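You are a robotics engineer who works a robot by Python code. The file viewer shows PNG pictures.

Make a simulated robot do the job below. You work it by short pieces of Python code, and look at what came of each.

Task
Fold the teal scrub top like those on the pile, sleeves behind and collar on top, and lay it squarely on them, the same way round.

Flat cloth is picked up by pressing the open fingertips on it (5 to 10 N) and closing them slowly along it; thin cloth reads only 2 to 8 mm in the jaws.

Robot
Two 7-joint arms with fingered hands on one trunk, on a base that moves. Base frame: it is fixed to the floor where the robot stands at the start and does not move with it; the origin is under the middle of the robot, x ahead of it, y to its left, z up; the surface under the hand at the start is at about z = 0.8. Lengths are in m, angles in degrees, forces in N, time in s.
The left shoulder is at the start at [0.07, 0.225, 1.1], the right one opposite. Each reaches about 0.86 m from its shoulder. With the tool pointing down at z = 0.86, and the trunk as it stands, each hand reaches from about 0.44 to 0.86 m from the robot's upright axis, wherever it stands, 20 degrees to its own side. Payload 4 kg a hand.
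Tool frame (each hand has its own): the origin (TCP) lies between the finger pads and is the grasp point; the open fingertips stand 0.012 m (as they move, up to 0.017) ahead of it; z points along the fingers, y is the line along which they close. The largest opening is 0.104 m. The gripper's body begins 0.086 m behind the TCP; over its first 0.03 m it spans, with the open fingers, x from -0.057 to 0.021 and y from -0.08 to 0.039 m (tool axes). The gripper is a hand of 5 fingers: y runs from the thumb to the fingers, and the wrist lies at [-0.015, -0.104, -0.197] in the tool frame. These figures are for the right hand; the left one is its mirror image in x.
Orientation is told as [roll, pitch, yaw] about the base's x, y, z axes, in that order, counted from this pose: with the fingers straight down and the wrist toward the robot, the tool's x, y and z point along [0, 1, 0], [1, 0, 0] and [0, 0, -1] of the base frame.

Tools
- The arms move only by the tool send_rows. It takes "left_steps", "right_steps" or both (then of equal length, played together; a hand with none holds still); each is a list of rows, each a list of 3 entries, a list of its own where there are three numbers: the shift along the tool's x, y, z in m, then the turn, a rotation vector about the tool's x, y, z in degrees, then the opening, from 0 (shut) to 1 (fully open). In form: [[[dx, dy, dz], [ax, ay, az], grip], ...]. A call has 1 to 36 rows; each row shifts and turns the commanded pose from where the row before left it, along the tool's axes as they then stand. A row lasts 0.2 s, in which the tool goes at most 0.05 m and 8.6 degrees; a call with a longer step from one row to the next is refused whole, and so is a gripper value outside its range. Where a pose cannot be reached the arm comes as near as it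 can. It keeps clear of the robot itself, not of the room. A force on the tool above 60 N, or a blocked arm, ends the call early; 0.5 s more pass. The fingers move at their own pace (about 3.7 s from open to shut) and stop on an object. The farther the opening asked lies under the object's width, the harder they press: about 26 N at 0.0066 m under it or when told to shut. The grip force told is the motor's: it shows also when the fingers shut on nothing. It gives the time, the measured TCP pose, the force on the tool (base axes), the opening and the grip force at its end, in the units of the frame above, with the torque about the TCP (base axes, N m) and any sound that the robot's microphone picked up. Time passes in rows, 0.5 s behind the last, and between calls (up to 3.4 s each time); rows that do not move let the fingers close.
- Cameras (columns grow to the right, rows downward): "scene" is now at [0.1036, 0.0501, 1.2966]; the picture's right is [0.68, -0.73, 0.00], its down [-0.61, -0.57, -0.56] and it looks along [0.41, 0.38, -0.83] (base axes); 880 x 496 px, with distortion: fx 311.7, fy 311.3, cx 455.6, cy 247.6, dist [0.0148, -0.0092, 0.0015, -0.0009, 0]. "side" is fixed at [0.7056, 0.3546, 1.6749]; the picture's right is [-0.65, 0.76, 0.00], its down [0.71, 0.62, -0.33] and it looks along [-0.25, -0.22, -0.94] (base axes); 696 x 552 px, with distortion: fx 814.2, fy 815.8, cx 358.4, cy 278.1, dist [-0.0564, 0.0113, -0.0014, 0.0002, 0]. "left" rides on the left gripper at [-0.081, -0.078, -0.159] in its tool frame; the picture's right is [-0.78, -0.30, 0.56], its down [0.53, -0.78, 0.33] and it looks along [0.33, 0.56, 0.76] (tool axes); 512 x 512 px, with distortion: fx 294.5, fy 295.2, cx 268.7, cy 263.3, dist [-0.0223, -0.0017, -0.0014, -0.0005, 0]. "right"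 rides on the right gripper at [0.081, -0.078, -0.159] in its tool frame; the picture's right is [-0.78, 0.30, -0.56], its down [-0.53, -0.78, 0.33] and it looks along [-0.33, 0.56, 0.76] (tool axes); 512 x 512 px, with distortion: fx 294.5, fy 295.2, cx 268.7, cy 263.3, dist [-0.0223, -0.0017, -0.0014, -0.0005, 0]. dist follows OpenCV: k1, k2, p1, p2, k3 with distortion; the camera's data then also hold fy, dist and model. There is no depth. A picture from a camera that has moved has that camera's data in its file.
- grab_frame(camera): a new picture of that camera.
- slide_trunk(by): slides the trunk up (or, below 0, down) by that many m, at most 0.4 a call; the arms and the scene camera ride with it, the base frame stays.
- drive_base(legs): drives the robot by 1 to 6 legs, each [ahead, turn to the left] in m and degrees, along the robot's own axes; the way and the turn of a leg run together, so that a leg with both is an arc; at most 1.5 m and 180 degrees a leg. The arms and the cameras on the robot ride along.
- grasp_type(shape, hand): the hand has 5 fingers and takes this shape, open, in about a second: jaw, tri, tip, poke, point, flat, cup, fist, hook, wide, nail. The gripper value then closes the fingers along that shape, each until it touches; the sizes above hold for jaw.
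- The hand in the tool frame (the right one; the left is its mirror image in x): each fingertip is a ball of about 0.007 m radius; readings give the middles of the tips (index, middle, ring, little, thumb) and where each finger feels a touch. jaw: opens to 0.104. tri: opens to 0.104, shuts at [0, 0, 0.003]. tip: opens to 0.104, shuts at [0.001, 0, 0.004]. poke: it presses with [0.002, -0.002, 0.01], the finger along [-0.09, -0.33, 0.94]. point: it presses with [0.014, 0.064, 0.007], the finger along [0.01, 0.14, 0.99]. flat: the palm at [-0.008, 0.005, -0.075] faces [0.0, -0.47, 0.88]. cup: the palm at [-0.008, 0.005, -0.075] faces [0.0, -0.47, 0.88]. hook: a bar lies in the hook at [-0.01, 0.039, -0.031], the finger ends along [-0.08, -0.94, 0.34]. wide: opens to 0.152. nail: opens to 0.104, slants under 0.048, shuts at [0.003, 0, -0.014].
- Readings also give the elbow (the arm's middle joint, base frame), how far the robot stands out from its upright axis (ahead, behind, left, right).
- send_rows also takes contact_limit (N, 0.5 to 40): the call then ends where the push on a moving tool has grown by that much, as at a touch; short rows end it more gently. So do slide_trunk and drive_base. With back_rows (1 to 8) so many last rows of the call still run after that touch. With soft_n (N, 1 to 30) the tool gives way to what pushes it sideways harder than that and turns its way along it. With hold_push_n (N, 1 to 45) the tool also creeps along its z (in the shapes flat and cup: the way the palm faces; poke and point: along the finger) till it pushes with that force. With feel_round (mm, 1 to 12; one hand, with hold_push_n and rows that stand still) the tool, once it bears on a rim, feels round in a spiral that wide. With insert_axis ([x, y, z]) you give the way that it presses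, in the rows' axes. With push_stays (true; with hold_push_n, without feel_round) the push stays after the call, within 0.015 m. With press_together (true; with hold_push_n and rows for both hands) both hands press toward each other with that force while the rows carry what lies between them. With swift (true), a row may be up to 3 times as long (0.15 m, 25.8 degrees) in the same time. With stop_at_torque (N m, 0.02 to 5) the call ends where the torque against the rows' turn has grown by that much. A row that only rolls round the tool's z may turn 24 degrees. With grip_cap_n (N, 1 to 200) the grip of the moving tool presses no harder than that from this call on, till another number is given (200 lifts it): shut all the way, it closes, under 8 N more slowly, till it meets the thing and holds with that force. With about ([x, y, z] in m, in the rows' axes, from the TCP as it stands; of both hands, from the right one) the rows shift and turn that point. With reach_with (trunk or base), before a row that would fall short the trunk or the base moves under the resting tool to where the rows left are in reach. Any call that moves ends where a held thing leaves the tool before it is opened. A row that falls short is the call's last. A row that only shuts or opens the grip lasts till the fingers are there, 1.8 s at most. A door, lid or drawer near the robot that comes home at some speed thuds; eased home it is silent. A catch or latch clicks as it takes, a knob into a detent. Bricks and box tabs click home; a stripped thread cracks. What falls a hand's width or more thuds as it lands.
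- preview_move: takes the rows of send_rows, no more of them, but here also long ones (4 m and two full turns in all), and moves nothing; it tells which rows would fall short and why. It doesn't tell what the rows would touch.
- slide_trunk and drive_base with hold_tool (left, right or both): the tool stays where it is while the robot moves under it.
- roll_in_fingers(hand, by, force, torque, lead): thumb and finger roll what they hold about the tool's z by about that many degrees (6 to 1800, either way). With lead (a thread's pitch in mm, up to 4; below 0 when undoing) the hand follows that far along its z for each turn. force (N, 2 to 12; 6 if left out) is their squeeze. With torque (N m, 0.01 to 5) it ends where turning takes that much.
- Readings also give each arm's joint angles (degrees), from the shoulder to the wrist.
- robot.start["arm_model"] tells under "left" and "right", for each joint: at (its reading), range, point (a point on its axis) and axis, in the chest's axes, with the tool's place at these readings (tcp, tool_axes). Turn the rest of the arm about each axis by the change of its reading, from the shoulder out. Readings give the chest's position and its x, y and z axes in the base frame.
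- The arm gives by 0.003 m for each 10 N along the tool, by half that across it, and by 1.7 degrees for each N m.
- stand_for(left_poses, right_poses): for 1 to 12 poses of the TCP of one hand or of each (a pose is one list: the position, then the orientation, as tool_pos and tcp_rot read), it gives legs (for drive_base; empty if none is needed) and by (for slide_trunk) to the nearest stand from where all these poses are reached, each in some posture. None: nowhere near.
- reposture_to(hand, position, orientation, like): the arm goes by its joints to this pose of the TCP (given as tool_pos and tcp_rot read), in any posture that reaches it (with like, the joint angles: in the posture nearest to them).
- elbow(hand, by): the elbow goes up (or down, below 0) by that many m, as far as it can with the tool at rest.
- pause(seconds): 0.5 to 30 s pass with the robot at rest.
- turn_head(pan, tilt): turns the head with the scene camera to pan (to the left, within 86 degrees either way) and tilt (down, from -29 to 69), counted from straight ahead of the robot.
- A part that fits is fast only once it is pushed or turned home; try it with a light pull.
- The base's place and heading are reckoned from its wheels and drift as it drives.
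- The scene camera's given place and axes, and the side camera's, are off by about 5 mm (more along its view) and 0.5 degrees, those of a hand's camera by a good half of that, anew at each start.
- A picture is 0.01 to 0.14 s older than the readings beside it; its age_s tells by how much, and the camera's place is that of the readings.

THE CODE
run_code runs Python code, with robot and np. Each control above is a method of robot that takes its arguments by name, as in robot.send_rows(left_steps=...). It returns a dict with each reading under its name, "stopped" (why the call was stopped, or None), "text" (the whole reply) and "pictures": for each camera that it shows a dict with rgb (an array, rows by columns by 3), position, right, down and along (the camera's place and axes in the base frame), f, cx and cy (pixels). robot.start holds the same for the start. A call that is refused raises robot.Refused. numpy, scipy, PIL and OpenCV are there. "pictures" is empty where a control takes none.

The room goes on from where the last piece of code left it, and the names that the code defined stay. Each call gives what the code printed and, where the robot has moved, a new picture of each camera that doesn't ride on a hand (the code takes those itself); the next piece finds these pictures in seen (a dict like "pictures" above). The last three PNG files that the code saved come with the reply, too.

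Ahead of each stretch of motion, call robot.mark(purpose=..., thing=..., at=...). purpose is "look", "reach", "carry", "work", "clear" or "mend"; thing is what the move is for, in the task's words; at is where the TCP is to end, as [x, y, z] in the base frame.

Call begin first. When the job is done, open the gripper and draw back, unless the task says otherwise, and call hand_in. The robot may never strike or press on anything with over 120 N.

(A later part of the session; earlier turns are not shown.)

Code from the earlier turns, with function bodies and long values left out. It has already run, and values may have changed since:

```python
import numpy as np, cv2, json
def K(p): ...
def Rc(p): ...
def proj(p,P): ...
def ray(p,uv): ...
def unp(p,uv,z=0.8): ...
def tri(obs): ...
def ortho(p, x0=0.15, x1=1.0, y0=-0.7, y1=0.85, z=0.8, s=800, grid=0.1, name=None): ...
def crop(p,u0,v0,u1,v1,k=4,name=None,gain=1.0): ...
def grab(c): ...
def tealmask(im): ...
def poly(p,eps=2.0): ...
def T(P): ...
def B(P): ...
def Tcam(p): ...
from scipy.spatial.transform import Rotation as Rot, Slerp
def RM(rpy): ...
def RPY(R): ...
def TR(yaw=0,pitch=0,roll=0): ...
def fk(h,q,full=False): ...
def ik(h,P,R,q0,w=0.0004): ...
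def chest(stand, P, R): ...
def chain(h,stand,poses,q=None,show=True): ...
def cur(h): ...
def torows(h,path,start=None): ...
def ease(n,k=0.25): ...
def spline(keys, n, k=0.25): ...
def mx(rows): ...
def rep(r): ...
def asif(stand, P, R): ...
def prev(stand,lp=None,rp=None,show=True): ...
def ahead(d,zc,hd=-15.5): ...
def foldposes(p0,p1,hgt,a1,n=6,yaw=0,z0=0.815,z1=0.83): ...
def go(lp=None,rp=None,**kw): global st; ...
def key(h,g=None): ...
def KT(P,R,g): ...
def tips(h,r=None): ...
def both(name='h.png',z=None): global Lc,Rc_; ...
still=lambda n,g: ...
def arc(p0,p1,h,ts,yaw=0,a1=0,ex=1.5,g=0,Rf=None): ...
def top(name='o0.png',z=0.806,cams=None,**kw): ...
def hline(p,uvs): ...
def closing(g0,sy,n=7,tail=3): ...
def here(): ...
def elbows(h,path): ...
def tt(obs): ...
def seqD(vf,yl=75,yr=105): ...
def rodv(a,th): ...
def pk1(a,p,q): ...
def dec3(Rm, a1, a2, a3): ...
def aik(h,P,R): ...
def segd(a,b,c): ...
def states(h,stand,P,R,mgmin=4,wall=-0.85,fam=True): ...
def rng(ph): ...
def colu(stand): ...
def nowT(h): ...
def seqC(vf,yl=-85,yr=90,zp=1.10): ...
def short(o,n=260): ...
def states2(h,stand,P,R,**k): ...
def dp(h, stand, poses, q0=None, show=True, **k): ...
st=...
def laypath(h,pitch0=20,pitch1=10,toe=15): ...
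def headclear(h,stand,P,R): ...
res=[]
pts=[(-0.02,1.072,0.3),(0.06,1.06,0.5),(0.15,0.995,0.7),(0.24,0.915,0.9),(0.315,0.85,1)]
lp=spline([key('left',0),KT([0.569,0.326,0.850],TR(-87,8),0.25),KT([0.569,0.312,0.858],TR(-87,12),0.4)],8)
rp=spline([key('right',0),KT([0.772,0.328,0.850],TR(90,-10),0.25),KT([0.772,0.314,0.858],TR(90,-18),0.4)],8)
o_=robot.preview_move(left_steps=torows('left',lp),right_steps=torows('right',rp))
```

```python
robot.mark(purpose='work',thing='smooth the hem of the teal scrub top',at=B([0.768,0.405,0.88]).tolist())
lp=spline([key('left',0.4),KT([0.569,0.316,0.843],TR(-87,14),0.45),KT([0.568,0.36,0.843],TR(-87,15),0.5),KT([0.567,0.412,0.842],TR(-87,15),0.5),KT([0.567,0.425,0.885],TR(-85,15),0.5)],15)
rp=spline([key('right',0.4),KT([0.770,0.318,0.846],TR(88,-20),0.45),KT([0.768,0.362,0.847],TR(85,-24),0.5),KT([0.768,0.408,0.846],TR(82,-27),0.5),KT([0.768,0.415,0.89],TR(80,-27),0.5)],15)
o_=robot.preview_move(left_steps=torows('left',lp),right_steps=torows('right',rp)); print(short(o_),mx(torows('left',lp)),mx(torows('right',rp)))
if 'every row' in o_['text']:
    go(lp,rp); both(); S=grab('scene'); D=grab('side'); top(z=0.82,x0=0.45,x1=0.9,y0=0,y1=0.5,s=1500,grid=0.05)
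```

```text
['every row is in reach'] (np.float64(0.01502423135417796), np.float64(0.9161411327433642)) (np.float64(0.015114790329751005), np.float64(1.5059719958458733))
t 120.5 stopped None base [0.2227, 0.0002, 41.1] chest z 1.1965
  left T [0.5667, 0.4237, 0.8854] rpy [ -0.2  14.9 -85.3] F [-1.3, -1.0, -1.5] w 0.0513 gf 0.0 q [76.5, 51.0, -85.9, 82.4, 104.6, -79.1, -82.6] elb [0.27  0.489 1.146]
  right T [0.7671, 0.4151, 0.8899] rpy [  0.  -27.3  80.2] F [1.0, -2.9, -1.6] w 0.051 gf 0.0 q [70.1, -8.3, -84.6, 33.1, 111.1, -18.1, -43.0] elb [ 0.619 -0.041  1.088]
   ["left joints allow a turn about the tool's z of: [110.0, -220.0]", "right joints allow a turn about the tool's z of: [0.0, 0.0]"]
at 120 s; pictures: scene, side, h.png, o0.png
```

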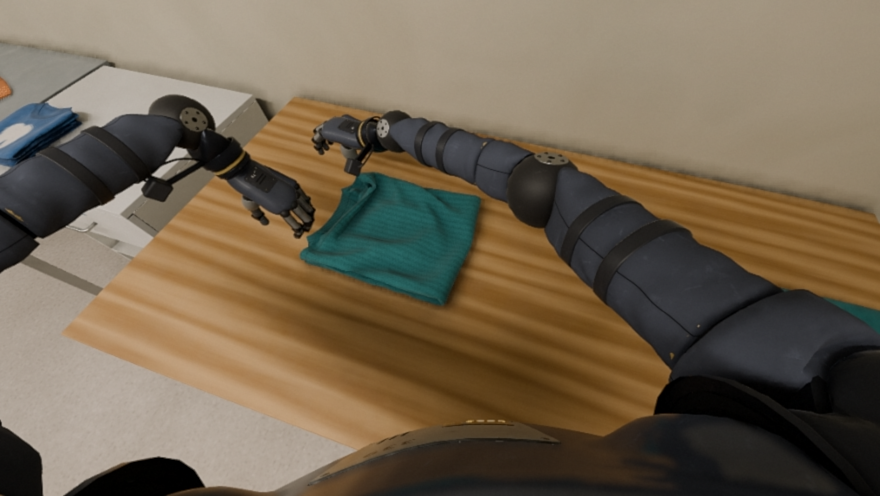

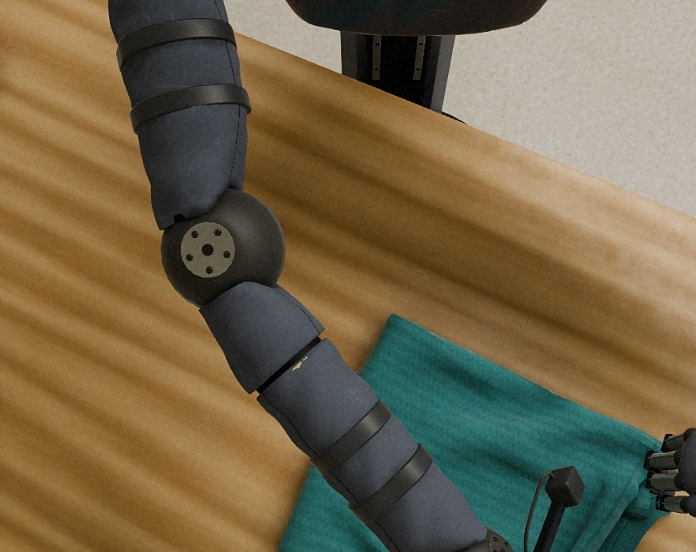

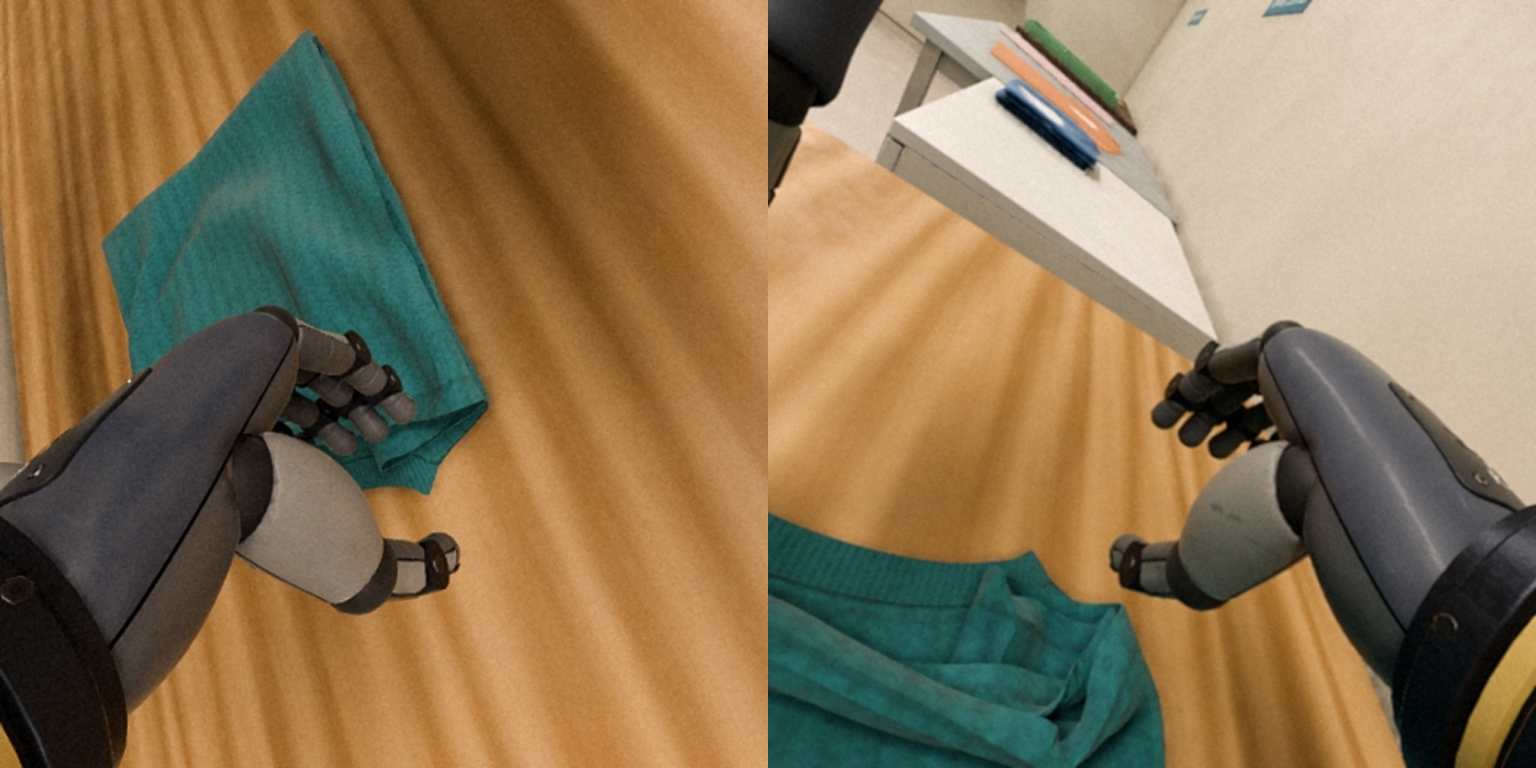

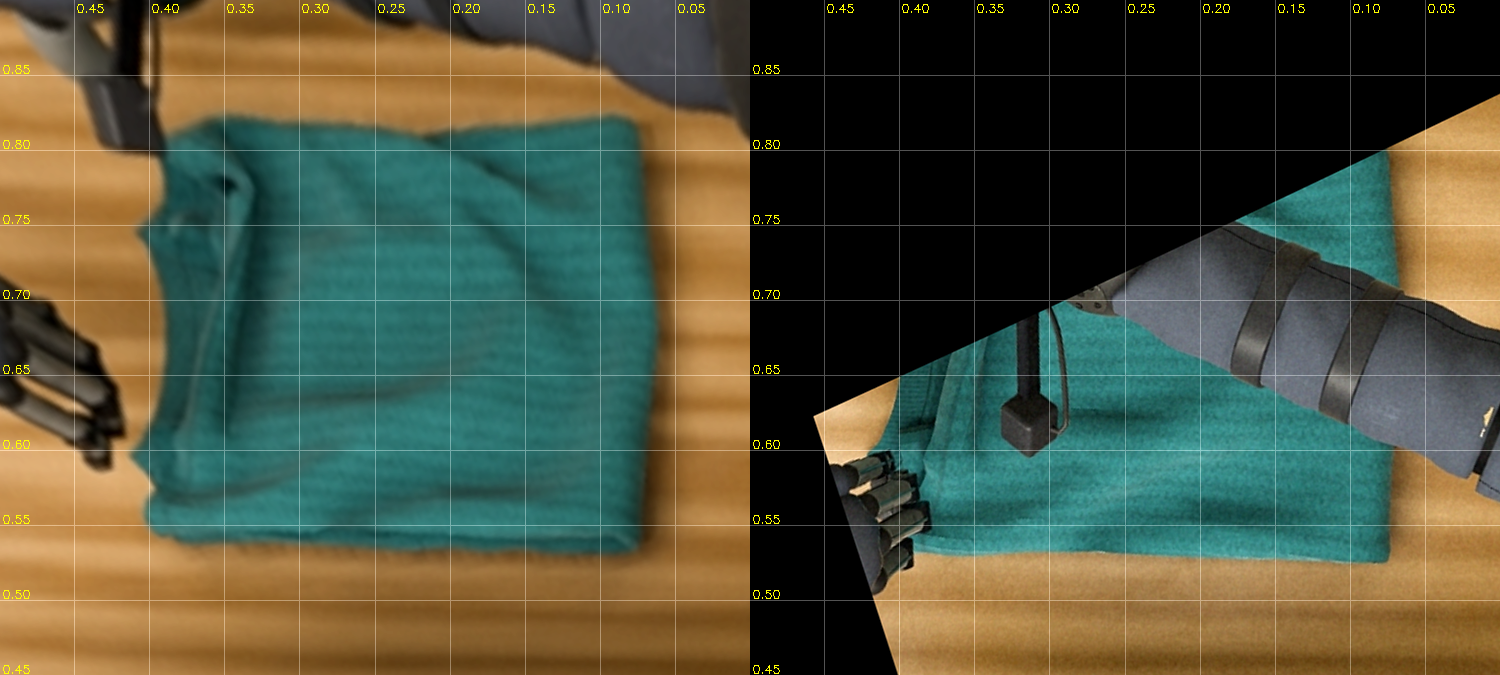

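```python
crop(Rc_,0,320,300,512,k=4,name='c1.png',gain=2.0)
crop(S,290,160,420,280,k=8,name='c2.png',gain=1.8)
for a,b in (((1062-768,768-0),(373,183)),): pass
print(T(unp(Rc_,np.array([(1120-768,605),(1060-768,765),(1055-768,718),(1090-768,660),(900-768,700),(790-768,655),(1030-768,550)])/1.5,0.83)))
```

```text
[[0.785 0.389 0.83 ]
 [0.758 0.328 0.83 ]
 [0.755 0.342 0.83 ]
 [0.769 0.363 0.83 ]
 [0.703 0.342 0.83 ]
 [0.671 0.35  0.83 ]
 [0.738 0.404 0.83 ]]
at 120 s; pictures: c1.png, c2.png
```

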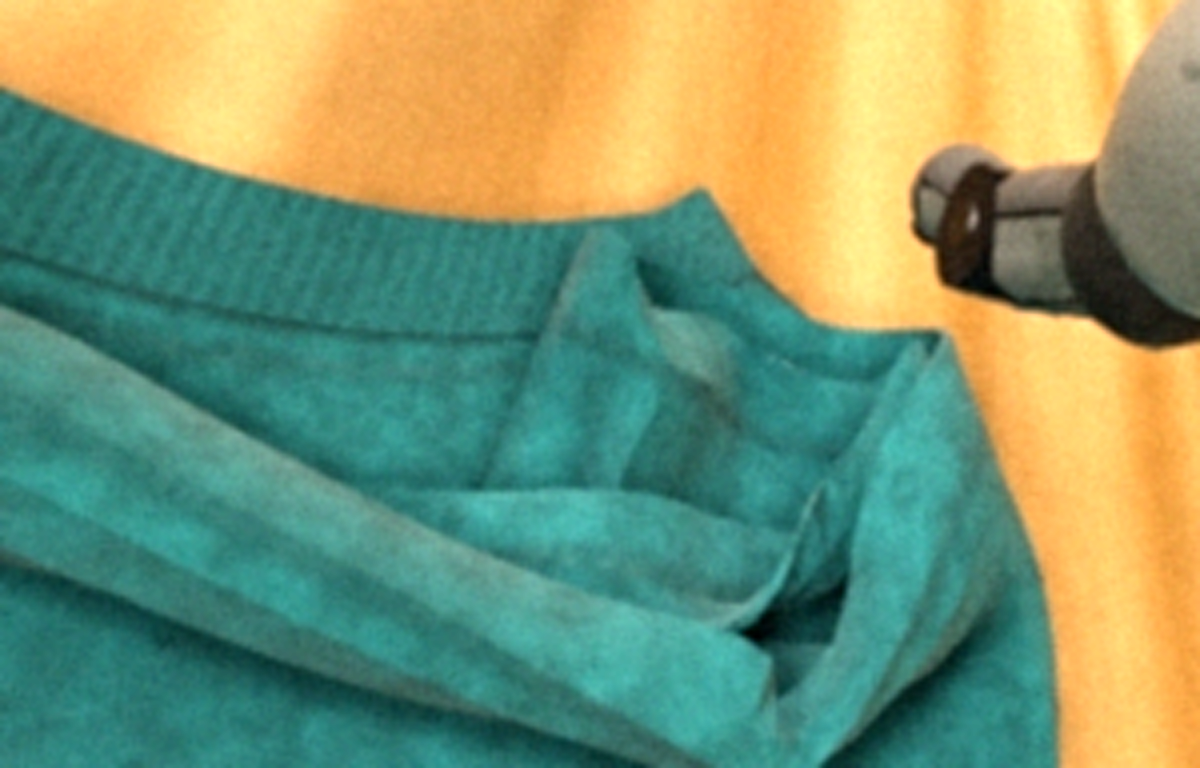

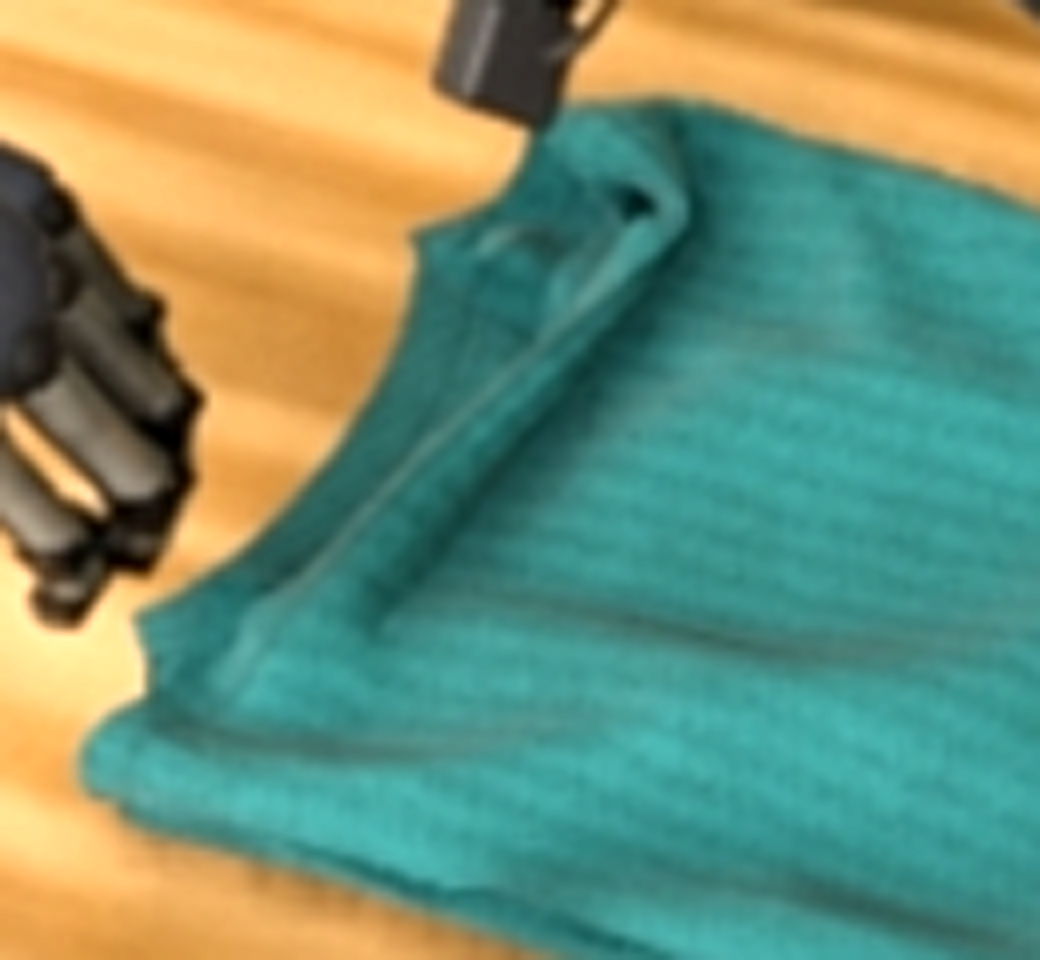

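```python
robot.mark(purpose='work',thing='smooth the hem of the teal scrub top',at=B([0.76,0.41,0.89]).tolist())
Rb=TR(82,-26); tb=np.array(st['right_fingertips'][4]); o=-T(Rb@tb)+[0,0,0.007]; print(o)
th=[(0.745,0.335,0.872),(0.728,0.300,0.845),(0.732,0.305,0.8225),(0.748,0.335,0.821),(0.757,0.365,0.8195),(0.760,0.388,0.820),(0.76,0.39,0.87)]
rp=spline([key('right',0.5)]+[KT(np.array(t)+o,Rb,0.5) for t in th],22,k=0.12)
o_=robot.preview_move(right_steps=torows('right',rp)); print(short(o_),mx(torows('right',rp)))
if 'every row' in o_['text']:
    go(None,rp); both(); S=grab('scene'); D=grab('side'); top(z=0.82,x0=0.45,x1=0.9,y0=0,y1=0.5,s=1500,grid=0.05)
```

```text
[0.005 0.029 0.024]
['every row is in reach'] (np.float64(0.01587619089939319), np.float64(0.5333249189845781))
t 125.7 stopped None base [0.2227, 0.0002, 41.1] chest z 1.1971
  left T [0.5669, 0.4242, 0.8851] rpy [ -0.2  14.9 -85.3] F [-2.1, -0.5, -0.2] w 0.0513 gf 0.1 q [76.4, 51.0, -85.9, 82.2, 104.6, -79.1, -82.8] elb [0.27  0.489 1.146]
  right T [0.7646, 0.4165, 0.8942] rpy [  0.  -25.9  81.9] F [1.5, -2.4, 0.0] w 0.0513 gf 0.0 q [72.0, -9.4, -87.8, 30.9, 117.9, -20.3, -46.8] elb [ 0.618 -0.033  1.098]
   ["right joints allow a turn about the tool's z of: [0.0, 0.0]"]
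at 126 s; pictures: scene, side, h.png, o0.png
```

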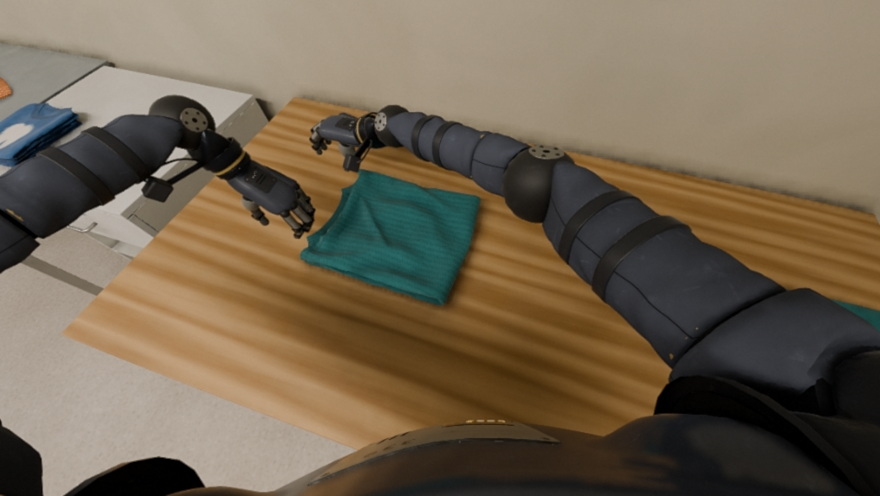

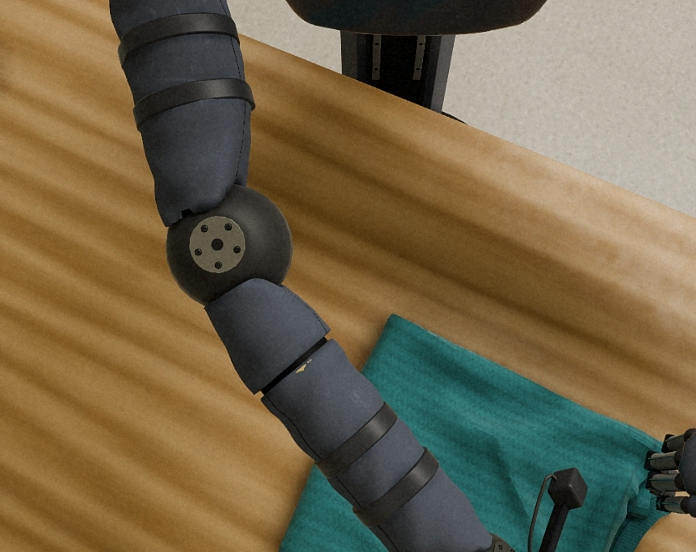

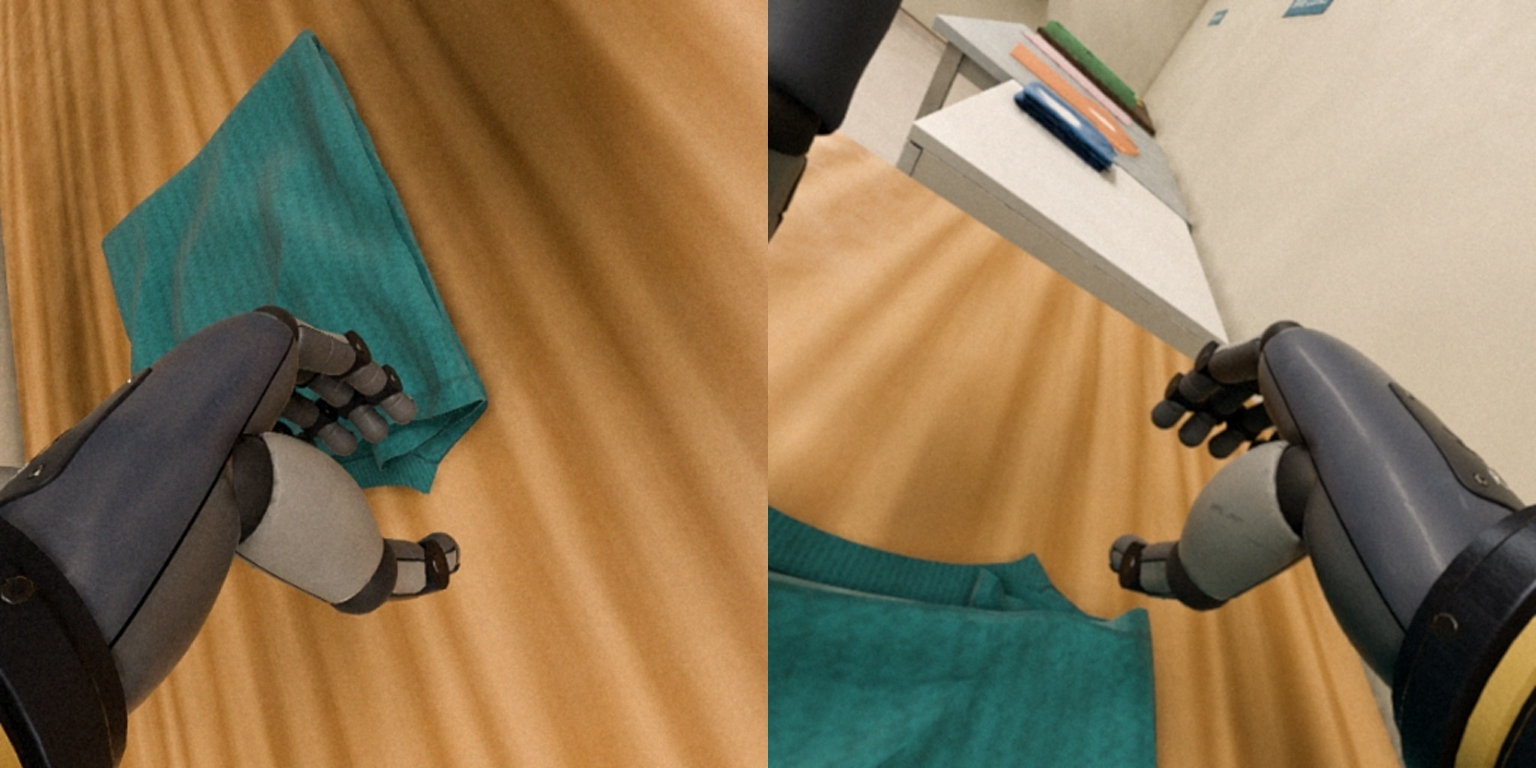

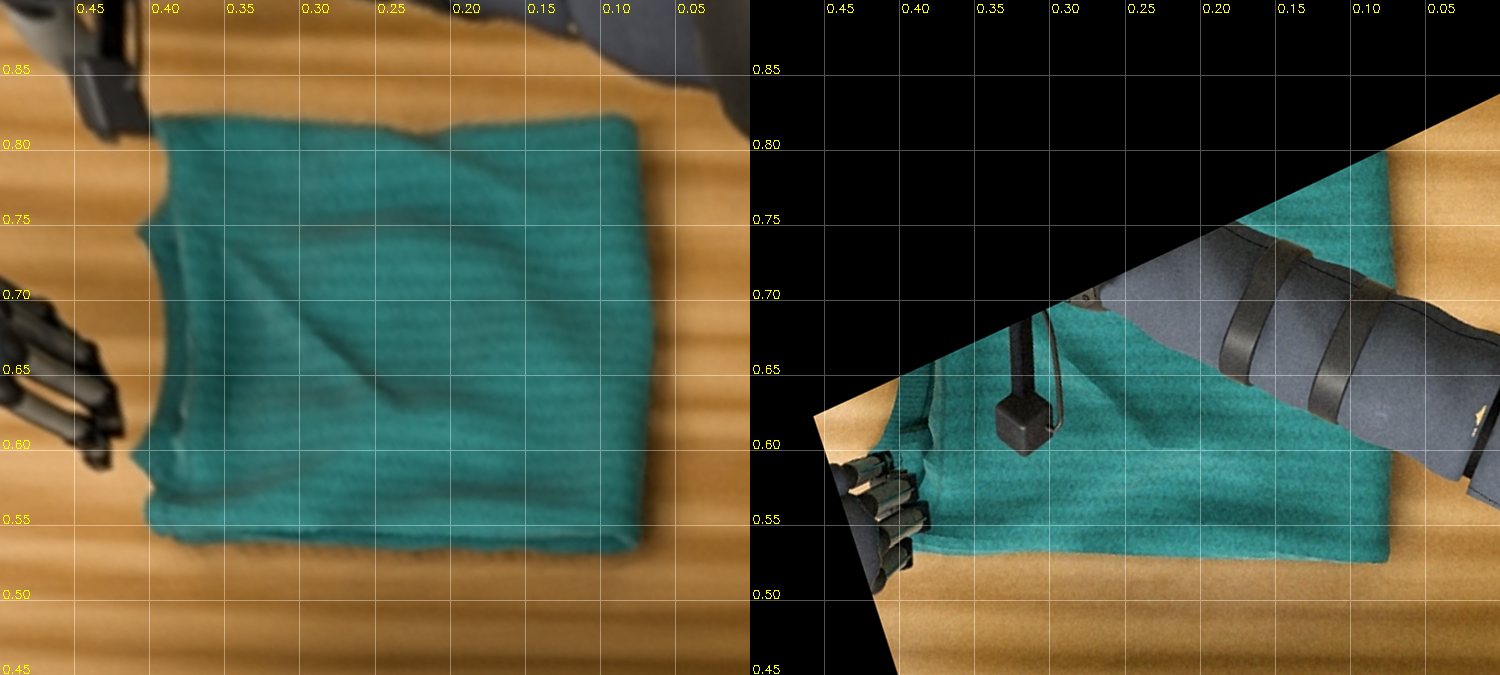

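```python
def yawpitch(base_yaw,pitch,toe):
    return Rot.from_euler('z',15.5+base_yaw,degrees=True).as_matrix()@Rot.from_euler('y',pitch,degrees=True).as_matrix()@RM([0,0,toe])
def prev2(segs,show=True):
    # segs: list of (stand, left poses, right poses)
    kw={}
    for j,h in((1,'left'),(2,'right')):
        kw[h+'_steps']=torows(h,[(*asif(s[0],P,R),0.5) for s in segs for P,R in s[j]])
    o=robot.preview_move(**kw)
    if show: print(short(o,330))
    return o
for sD in[(0.115,-0.205,48,1.2),(0.13,-0.23,45,1.2)]:
    l=[([0.36,0.30,0.93],TR(-20)),([0.50,0.17,0.92],TR(35)),([0.567,0.09,0.87],TR(78,-7)),([0.567,0.09,0.816],TR(78,-7)),([0.567,0.12,0.92],TR(78)),([0.567,0.14,1.05],TR(78)),([0.567,0.14,1.2],TR(78))]
    r_=[([0.55,0.36,0.95],TR(100,-15)),([0.70,0.2,0.93],TR(102,-10)),([0.773,0.09,0.87],TR(102,-7)),([0.773,0.09,0.816],TR(102,-7)),([0.773,0.12,0.92],TR(102)),([0.773,0.14,1.05],TR(102)),([0.773,0.14,1.2],TR(102))]
    print(sD); prev2([(sD,l,r_)]); dp('left',sD,l); dp('right',sD,r_)
```

```text
(0.115, -0.205, 48, 1.2)
['every row is in reach']
   l [0.36 0.3  0.93] [ 50.  43. -46.  98.  80. -73. -28.] mg 41 elb [-0.03  0.29  1.05] sw 59 5..125
   l [0.5  0.17 0.92] [ 59.  15. -69. 101.  29. -88.  60.] mg 27 elb [0.13 0.25 1.04] sw 59 -5..150
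   l [0.567 0.09  0.87 ] [  62.  -16.  -85.   68.   19. -106.  106.] mg 7 elb [0.26 0.13 1.06] sw 65 40..100
   l [0.567 0.09  0.816] [ 61. -17. -93.  62.  22. -99. 111.] mg 6 elb [0.26 0.12 1.05] sw 70 40..90
   l [0.567 0.12  0.92 ] [  77.  -10.  -89.   71.   42. -102.  108.] mg 12 elb [0.26 0.18 1.13] sw 80 45..130
   l [0.567 0.14  1.05 ] [ 100.   -8.  -94.   73.   66. -100.  108.] mg 14 elb [0.26 0.19 1.25] sw 100 80..150
   l [0.567 0.14  1.2  ] [ 118.  -11.  -92.   61.   80. -104.   96.] mg 11 elb [0.25 0.15 1.35] sw 110 95..155
   r [0.55 0.36 0.95] [ 69.   9. -63.  55.  73. -46. -17.] mg 31 elb [ 0.56 -0.1   1.09] sw 59 -10..125
   r [0.7  0.2  0.93] [ 62.  32. -53.  64.  86. -58. -38.] mg 54 elb [ 0.62 -0.22  1.08] sw 59 -140..-125,-50..120
   r [0.773 0.09  0.87 ] [ 56.  42. -50.  60.  96. -60. -55.] mg 54 elb [ 0.63 -0.28  1.07] sw 65 -140..120
   r [0.773 0.09  0.816] [ 52.  38. -50.  53.  97. -57. -62.] mg 50 elb [ 0.62 -0.27  1.05] sw 65 -140..115
   r [0.773 0.12  0.92 ] [ 67.  37. -56.  55.  90. -67. -47.] mg 47 elb [ 0.64 -0.24  1.1 ] sw 65 -140..125
   r [0.773 0.14  1.05 ] [ 83.  35. -61.  52.  93. -77. -41.] mg 38 elb [ 0.65 -0.21  1.17] sw 65 -145..125
   r [0.773 0.14  1.2  ] [102.  27. -67.  34.  99. -89. -43.] mg 26 elb [ 0.63 -0.18  1.27] sw 65 -145..125
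(0.13, -0.23, 45, 1.2)
['every row is in reach']
   l [0.36 0.3  0.93] [ 45.  48. -39.  98.  82. -75. -32.] mg 40 elb [-0.02  0.27  1.05] sw 59 10..130
   l [0.5  0.17 0.92] [ 61.  24. -70. 105.  33. -86.  61.] mg 29 elb [0.13 0.25 1.06] sw 65 -10..145
   l [0.567 0.09  0.87 ] [  74.   -7.  -98.   77.   37. -103.  118.] mg 12 elb [0.28 0.16 1.11] sw 85 20..130
   l [0.567 0.09  0.816] [  69.   -9. -102.   71.   34.  -97.  120.] mg 14 elb [0.28 0.14 1.08] sw 85 15..125
   l [0.567 0.12  0.92 ] [  89.   -3. -104.   79.   58.  -93.  118.] mg 20 elb [0.28 0.19 1.19] sw 100 15..15,60..150
   l [0.567 0.14  1.05 ] [ 109.   -1. -106.   80.   78.  -91.  112.] mg 21 elb [0.26 0.18 1.3 ] sw 115 85..165
   l [0.567 0.14  1.2  ] [ 126.   -3. -106.   69.   94.  -95.   98.] mg 19 elb [0.24 0.14 1.39] sw 125 100..170
   r [0.55 0.36 0.95] [ 76.  -1. -74.  41.  87. -40. -24.] mg 21 elb [ 0.55 -0.09  1.12] sw 70 0..125
   r [0.7  0.2  0.93] [ 71.  25. -68.  57.  95. -52. -39.] mg 48 elb [ 0.63 -0.22  1.11] sw 70 -40..120
   r [0.773 0.09  0.87 ] [ 63.  36. -62.  55. 100. -56. -54.] mg 53 elb [ 0.64 -0.29  1.08] sw 70 -140..120
   r [0.773 0.09  0.816] [ 59.  32. -62.  48. 102. -53. -62.] mg 45 elb [ 0.63 -0.28  1.06] sw 70 -140..115
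   r [0.773 0.12  0.92 ] [ 72.  29. -66.  49.  95. -64. -47.] mg 47 elb [ 0.64 -0.24  1.12] sw 70 -140..125
   r [0.773 0.14  1.05 ] [ 85.  25. -63.  45.  93. -76. -42.] mg 39 elb [ 0.64 -0.21  1.18] sw 65 -140..125
   r [0.773 0.14  1.2  ] [103.  15. -61.  21.  92. -89. -47.] mg 18 elb [ 0.61 -0.17  1.28] sw 59 -145..125
at 126 s; pictures: scene, side
```

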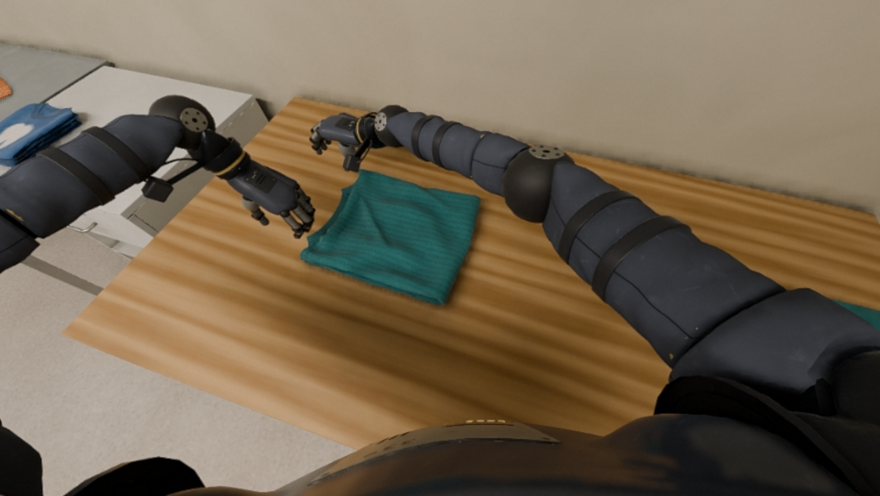

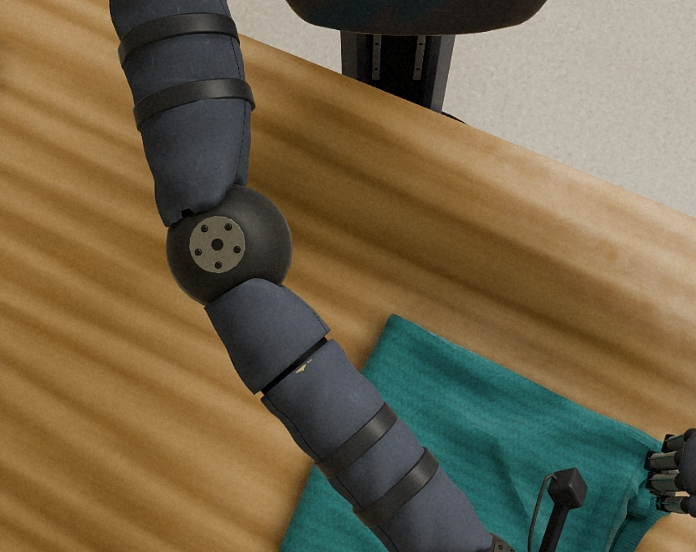

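```python
sD=(0.105,-0.209,42.6,1.2)
l=[([0.36,0.30,0.93],TR(-20)),([0.50,0.17,0.92],TR(35)),([0.567,0.09,0.816],TR(78,-7)),([0.567,0.11,1.0],TR(78)),([0.567,0.11,1.22],TR(78))]
r_=[([0.55,0.30,0.95],TR(100,-15)),([0.70,0.18,0.93],TR(102,-10)),([0.773,0.09,0.816],TR(102,-7)),([0.773,0.11,1.0],TR(102)),([0.773,0.11,1.22],TR(102))]
for sL in[(0.19,-0.29,-30,1.2),(0.19,-0.31,-30,1.22)]:
    o=prev2([(sD,l,r_),(sL,laypath('left',toe=12),laypath('right',toe=12))]); ok='every row' in o['text']
if ok:
    robot.mark(purpose='reach',thing='fold end of the folded teal scrub top',at=B([0.773,0.09,0.86]).tolist())
    st=robot.drive_base(legs=[[-0.085,47],[-0.105,-30]]); rep(st); print(here())
```

```text
['every row is in reach']
['every row is in reach']
t 130.1 stopped None base [0.1528, -0.1766, 57.7] chest z 1.1971
  left T [0.2976, 0.3529, 0.8856] rpy [ -0.1  15.  -68.1] F [-0.6, -0.5, -0.6] w 0.0513 gf 0.1 q [76.3, 51.0, -85.7, 82.4, 104.3, -79.0, -82.4] elb [-0.004  0.328  1.146]
  right T [0.4889, 0.4039, 0.8948] rpy [  0.  -25.9  99. ] F [1.9, -1.1, -0.9] w 0.0513 gf 0.0 q [71.9, -9.6, -87.3, 30.6, 117.6, -20.5, -47.1] elb [ 0.48  -0.07   1.098]
(np.float64(0.10018284137255998), np.float64(-0.2123975006786108), 42.2, np.float64(1.1971))
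at 130 s; pictures: scene, side
```

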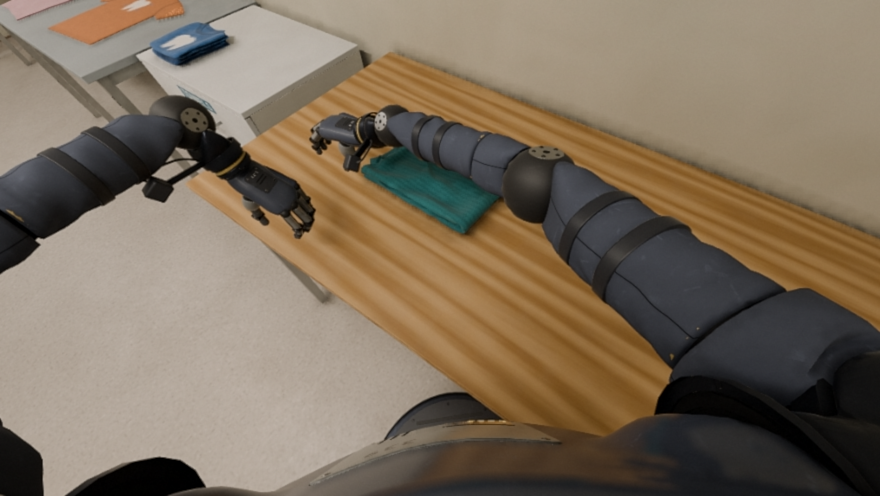

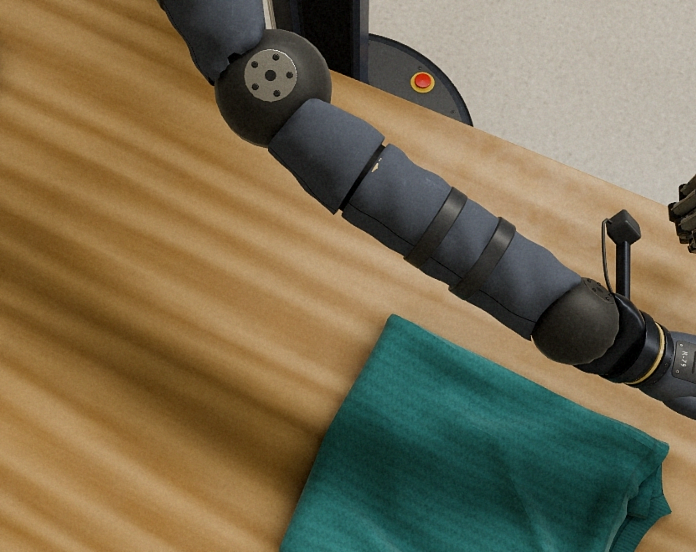

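```python
G3=0.5
lp=spline([key('left',G3),KT([0.36,0.31,0.92],TR(-25,5),G3),KT([0.49,0.18,0.915],TR(35,0),G3),KT([0.567,0.09,0.858],TR(78,-7),G3)],26,k=0.2)
rp=spline([key('right',G3),KT([0.66,0.26,0.92],TR(102,-15),G3),KT([0.773,0.09,0.858],TR(102,-7),G3)],20); rp+= [rp[-1]]*6
o_=robot.preview_move(left_steps=torows('left',lp),right_steps=torows('right',rp)); print(short(o_),mx(torows('left',lp)),mx(torows('right',rp)))
if 'every row' in o_['text']:
    go(lp,rp); both(z=0.81); S=grab('scene'); D=grab('side')
    top(cams=(Lc,Rc_),z=0.812,x0=0.47,x1=0.87,y0=0.0,y1=0.4,s=1900,grid=0.05)
```

```text
['every row is in reach'] (np.float64(0.02235568141565889), np.float64(6.639256057559783)) (np.float64(0.02778836648324194), np.float64(1.3428764876583006))
t 135.6 stopped None base [0.1528, -0.1766, 57.7] chest z 1.1973
  left T [0.5673, 0.0901, 0.858] rpy [-0.1 -7.  78. ] F [-1.0, 0.4, 0.9] w 0.0513 gf 0.1 q [67.5, -10.1, -90.7, 69.3, 28.0, -104.1, 112.6] elb [0.271 0.144 1.074]
  right T [0.773, 0.0901, 0.8577] rpy [ -0.1  -7.2 101.9] F [1.9, -1.2, 0.6] w 0.0513 gf 0.0 q [72.4, 32.0, -83.2, 42.2, 123.3, -52.9, -67.7] elb [ 0.615 -0.26   1.112]
   ["left joints allow a turn about the tool's z of: [180.0, -20.0]", "right joints allow a turn about the tool's z of: [30.0, -10.0]"]
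at 136 s; pictures: scene, side, h.png, o0.png
```

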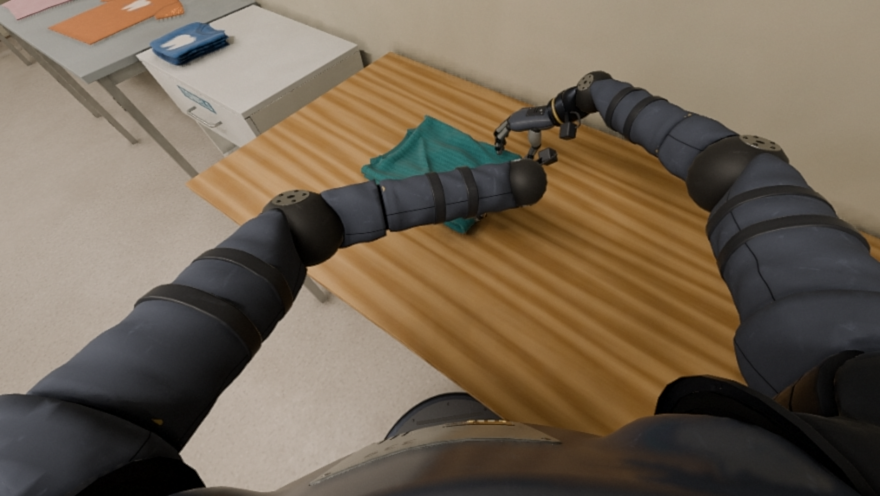

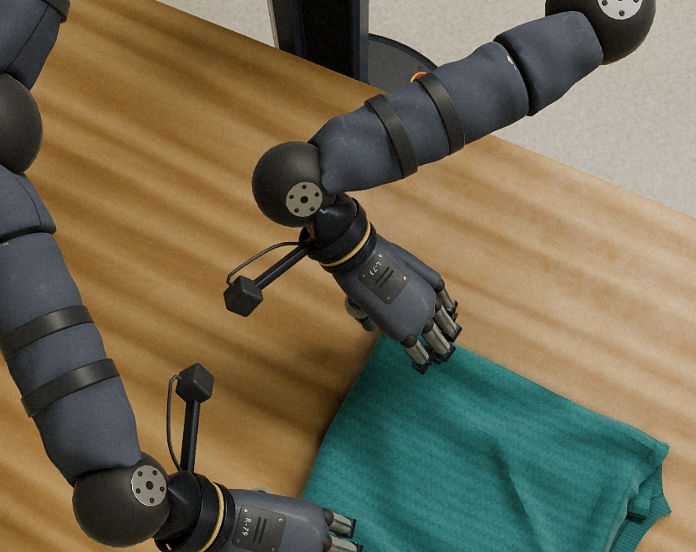

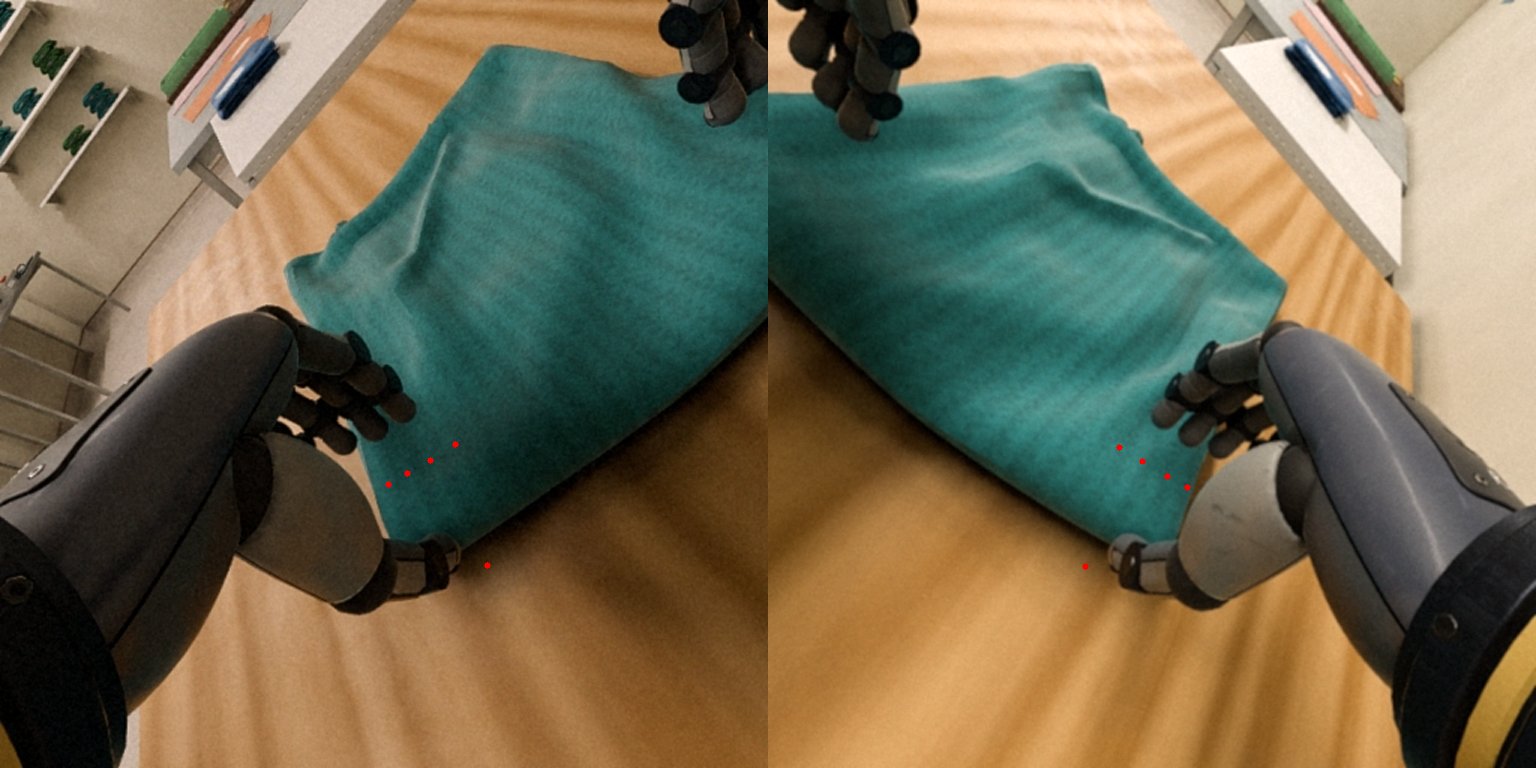

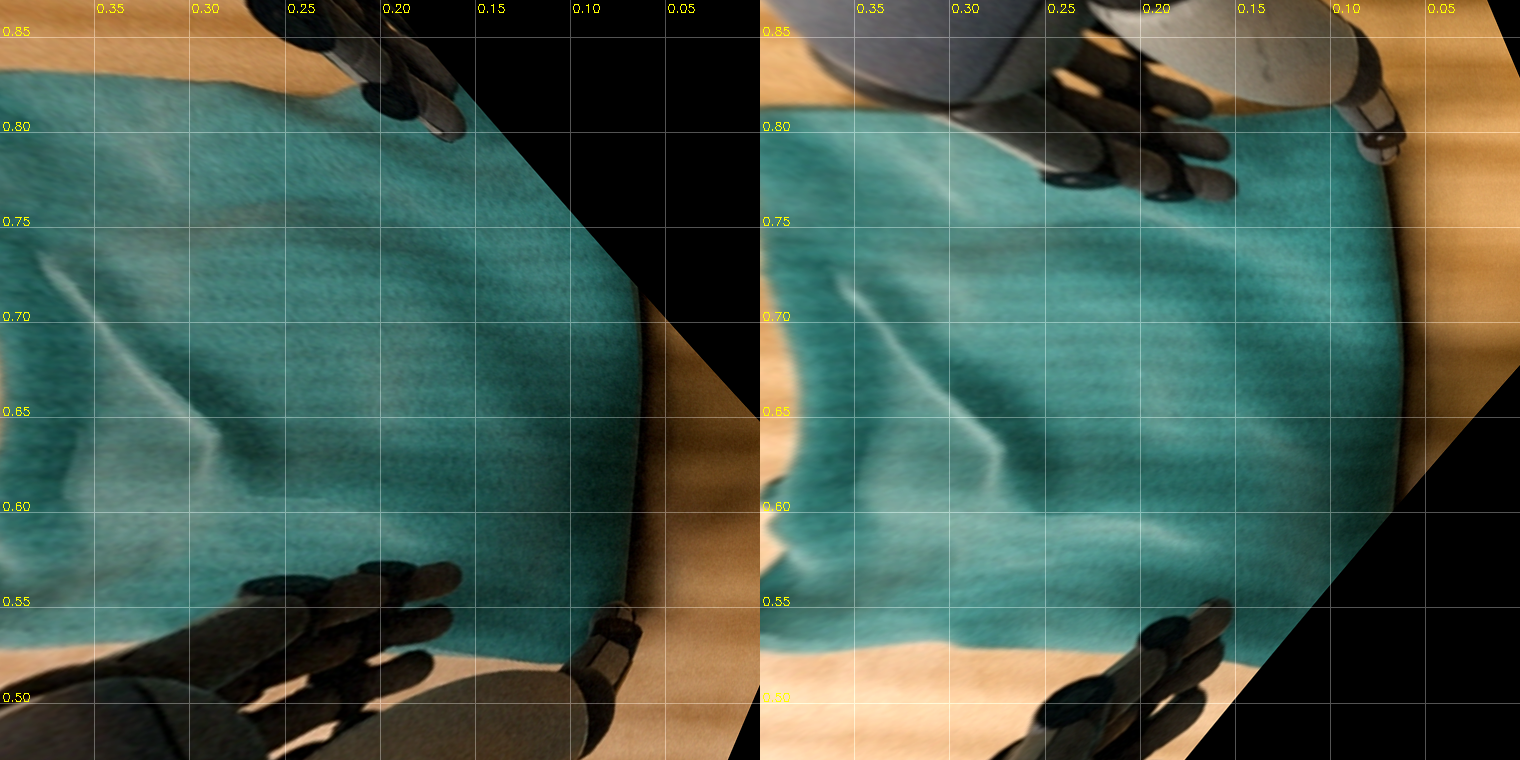

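```python
lp=spline([key('left',G3),KT([0.563,0.0905,0.823],TR(78,-7),G3)],4); rp=spline([key('right',G3),KT([0.771,0.0915,0.823],TR(102,-7),G3)],4)
st=robot.send_rows(left_steps=torows('left',lp),right_steps=torows('right',rp))
st=robot.send_rows(left_steps=still(7,G3),right_steps=still(7,G3),hold_push_n=7); rep(st)
print([T(tips(h))[[0,1,4]] for h in('left','right')]); both('h0.png')
```

```text
t 138.6 stopped None base [0.1528, -0.1766, 57.7] chest z 1.1974
  left T [0.5629, 0.0915, 0.8168] rpy [-0.1 -7.1 77.9] F [-0.2, -0.9, 2.8] w 0.0513 gf 0.1 q [63.5, -10.3, -92.9, 65.9, 25.0, -100.1, 113.7] elb [0.265 0.136 1.053]
  right T [0.7705, 0.092, 0.8161] rpy [ -0.3  -7.  101.9] F [1.4, -0.5, 6.1] w 0.0516 gf 0.0 q [68.2, 27.6, -80.5, 34.6, 123.5, -52.5, -73.7] elb [ 0.603 -0.241  1.089]
   ['left_mean force: [-0.82, -0.88, 2.65]', 'right_mean force: [1.55, 0.38, 2.72]', 'right_touch: [-, -, -, -, [0.0035, -0.0379, 0.0111]]', "left joints allow a turn about the tool's z of: [100.0, -20.0]", "right joints allow a turn about the tool's z of: [30.0, 0.0]"]
[array([[0.576, 0.123, 0.816],
       [0.56 , 0.126, 0.817],
       [0.556, 0.059, 0.809]]), array([[0.757, 0.124, 0.817],
       [0.775, 0.126, 0.816],
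       [0.777, 0.059, 0.809]])]
at 139 s; pictures: scene, side, h0.png
```

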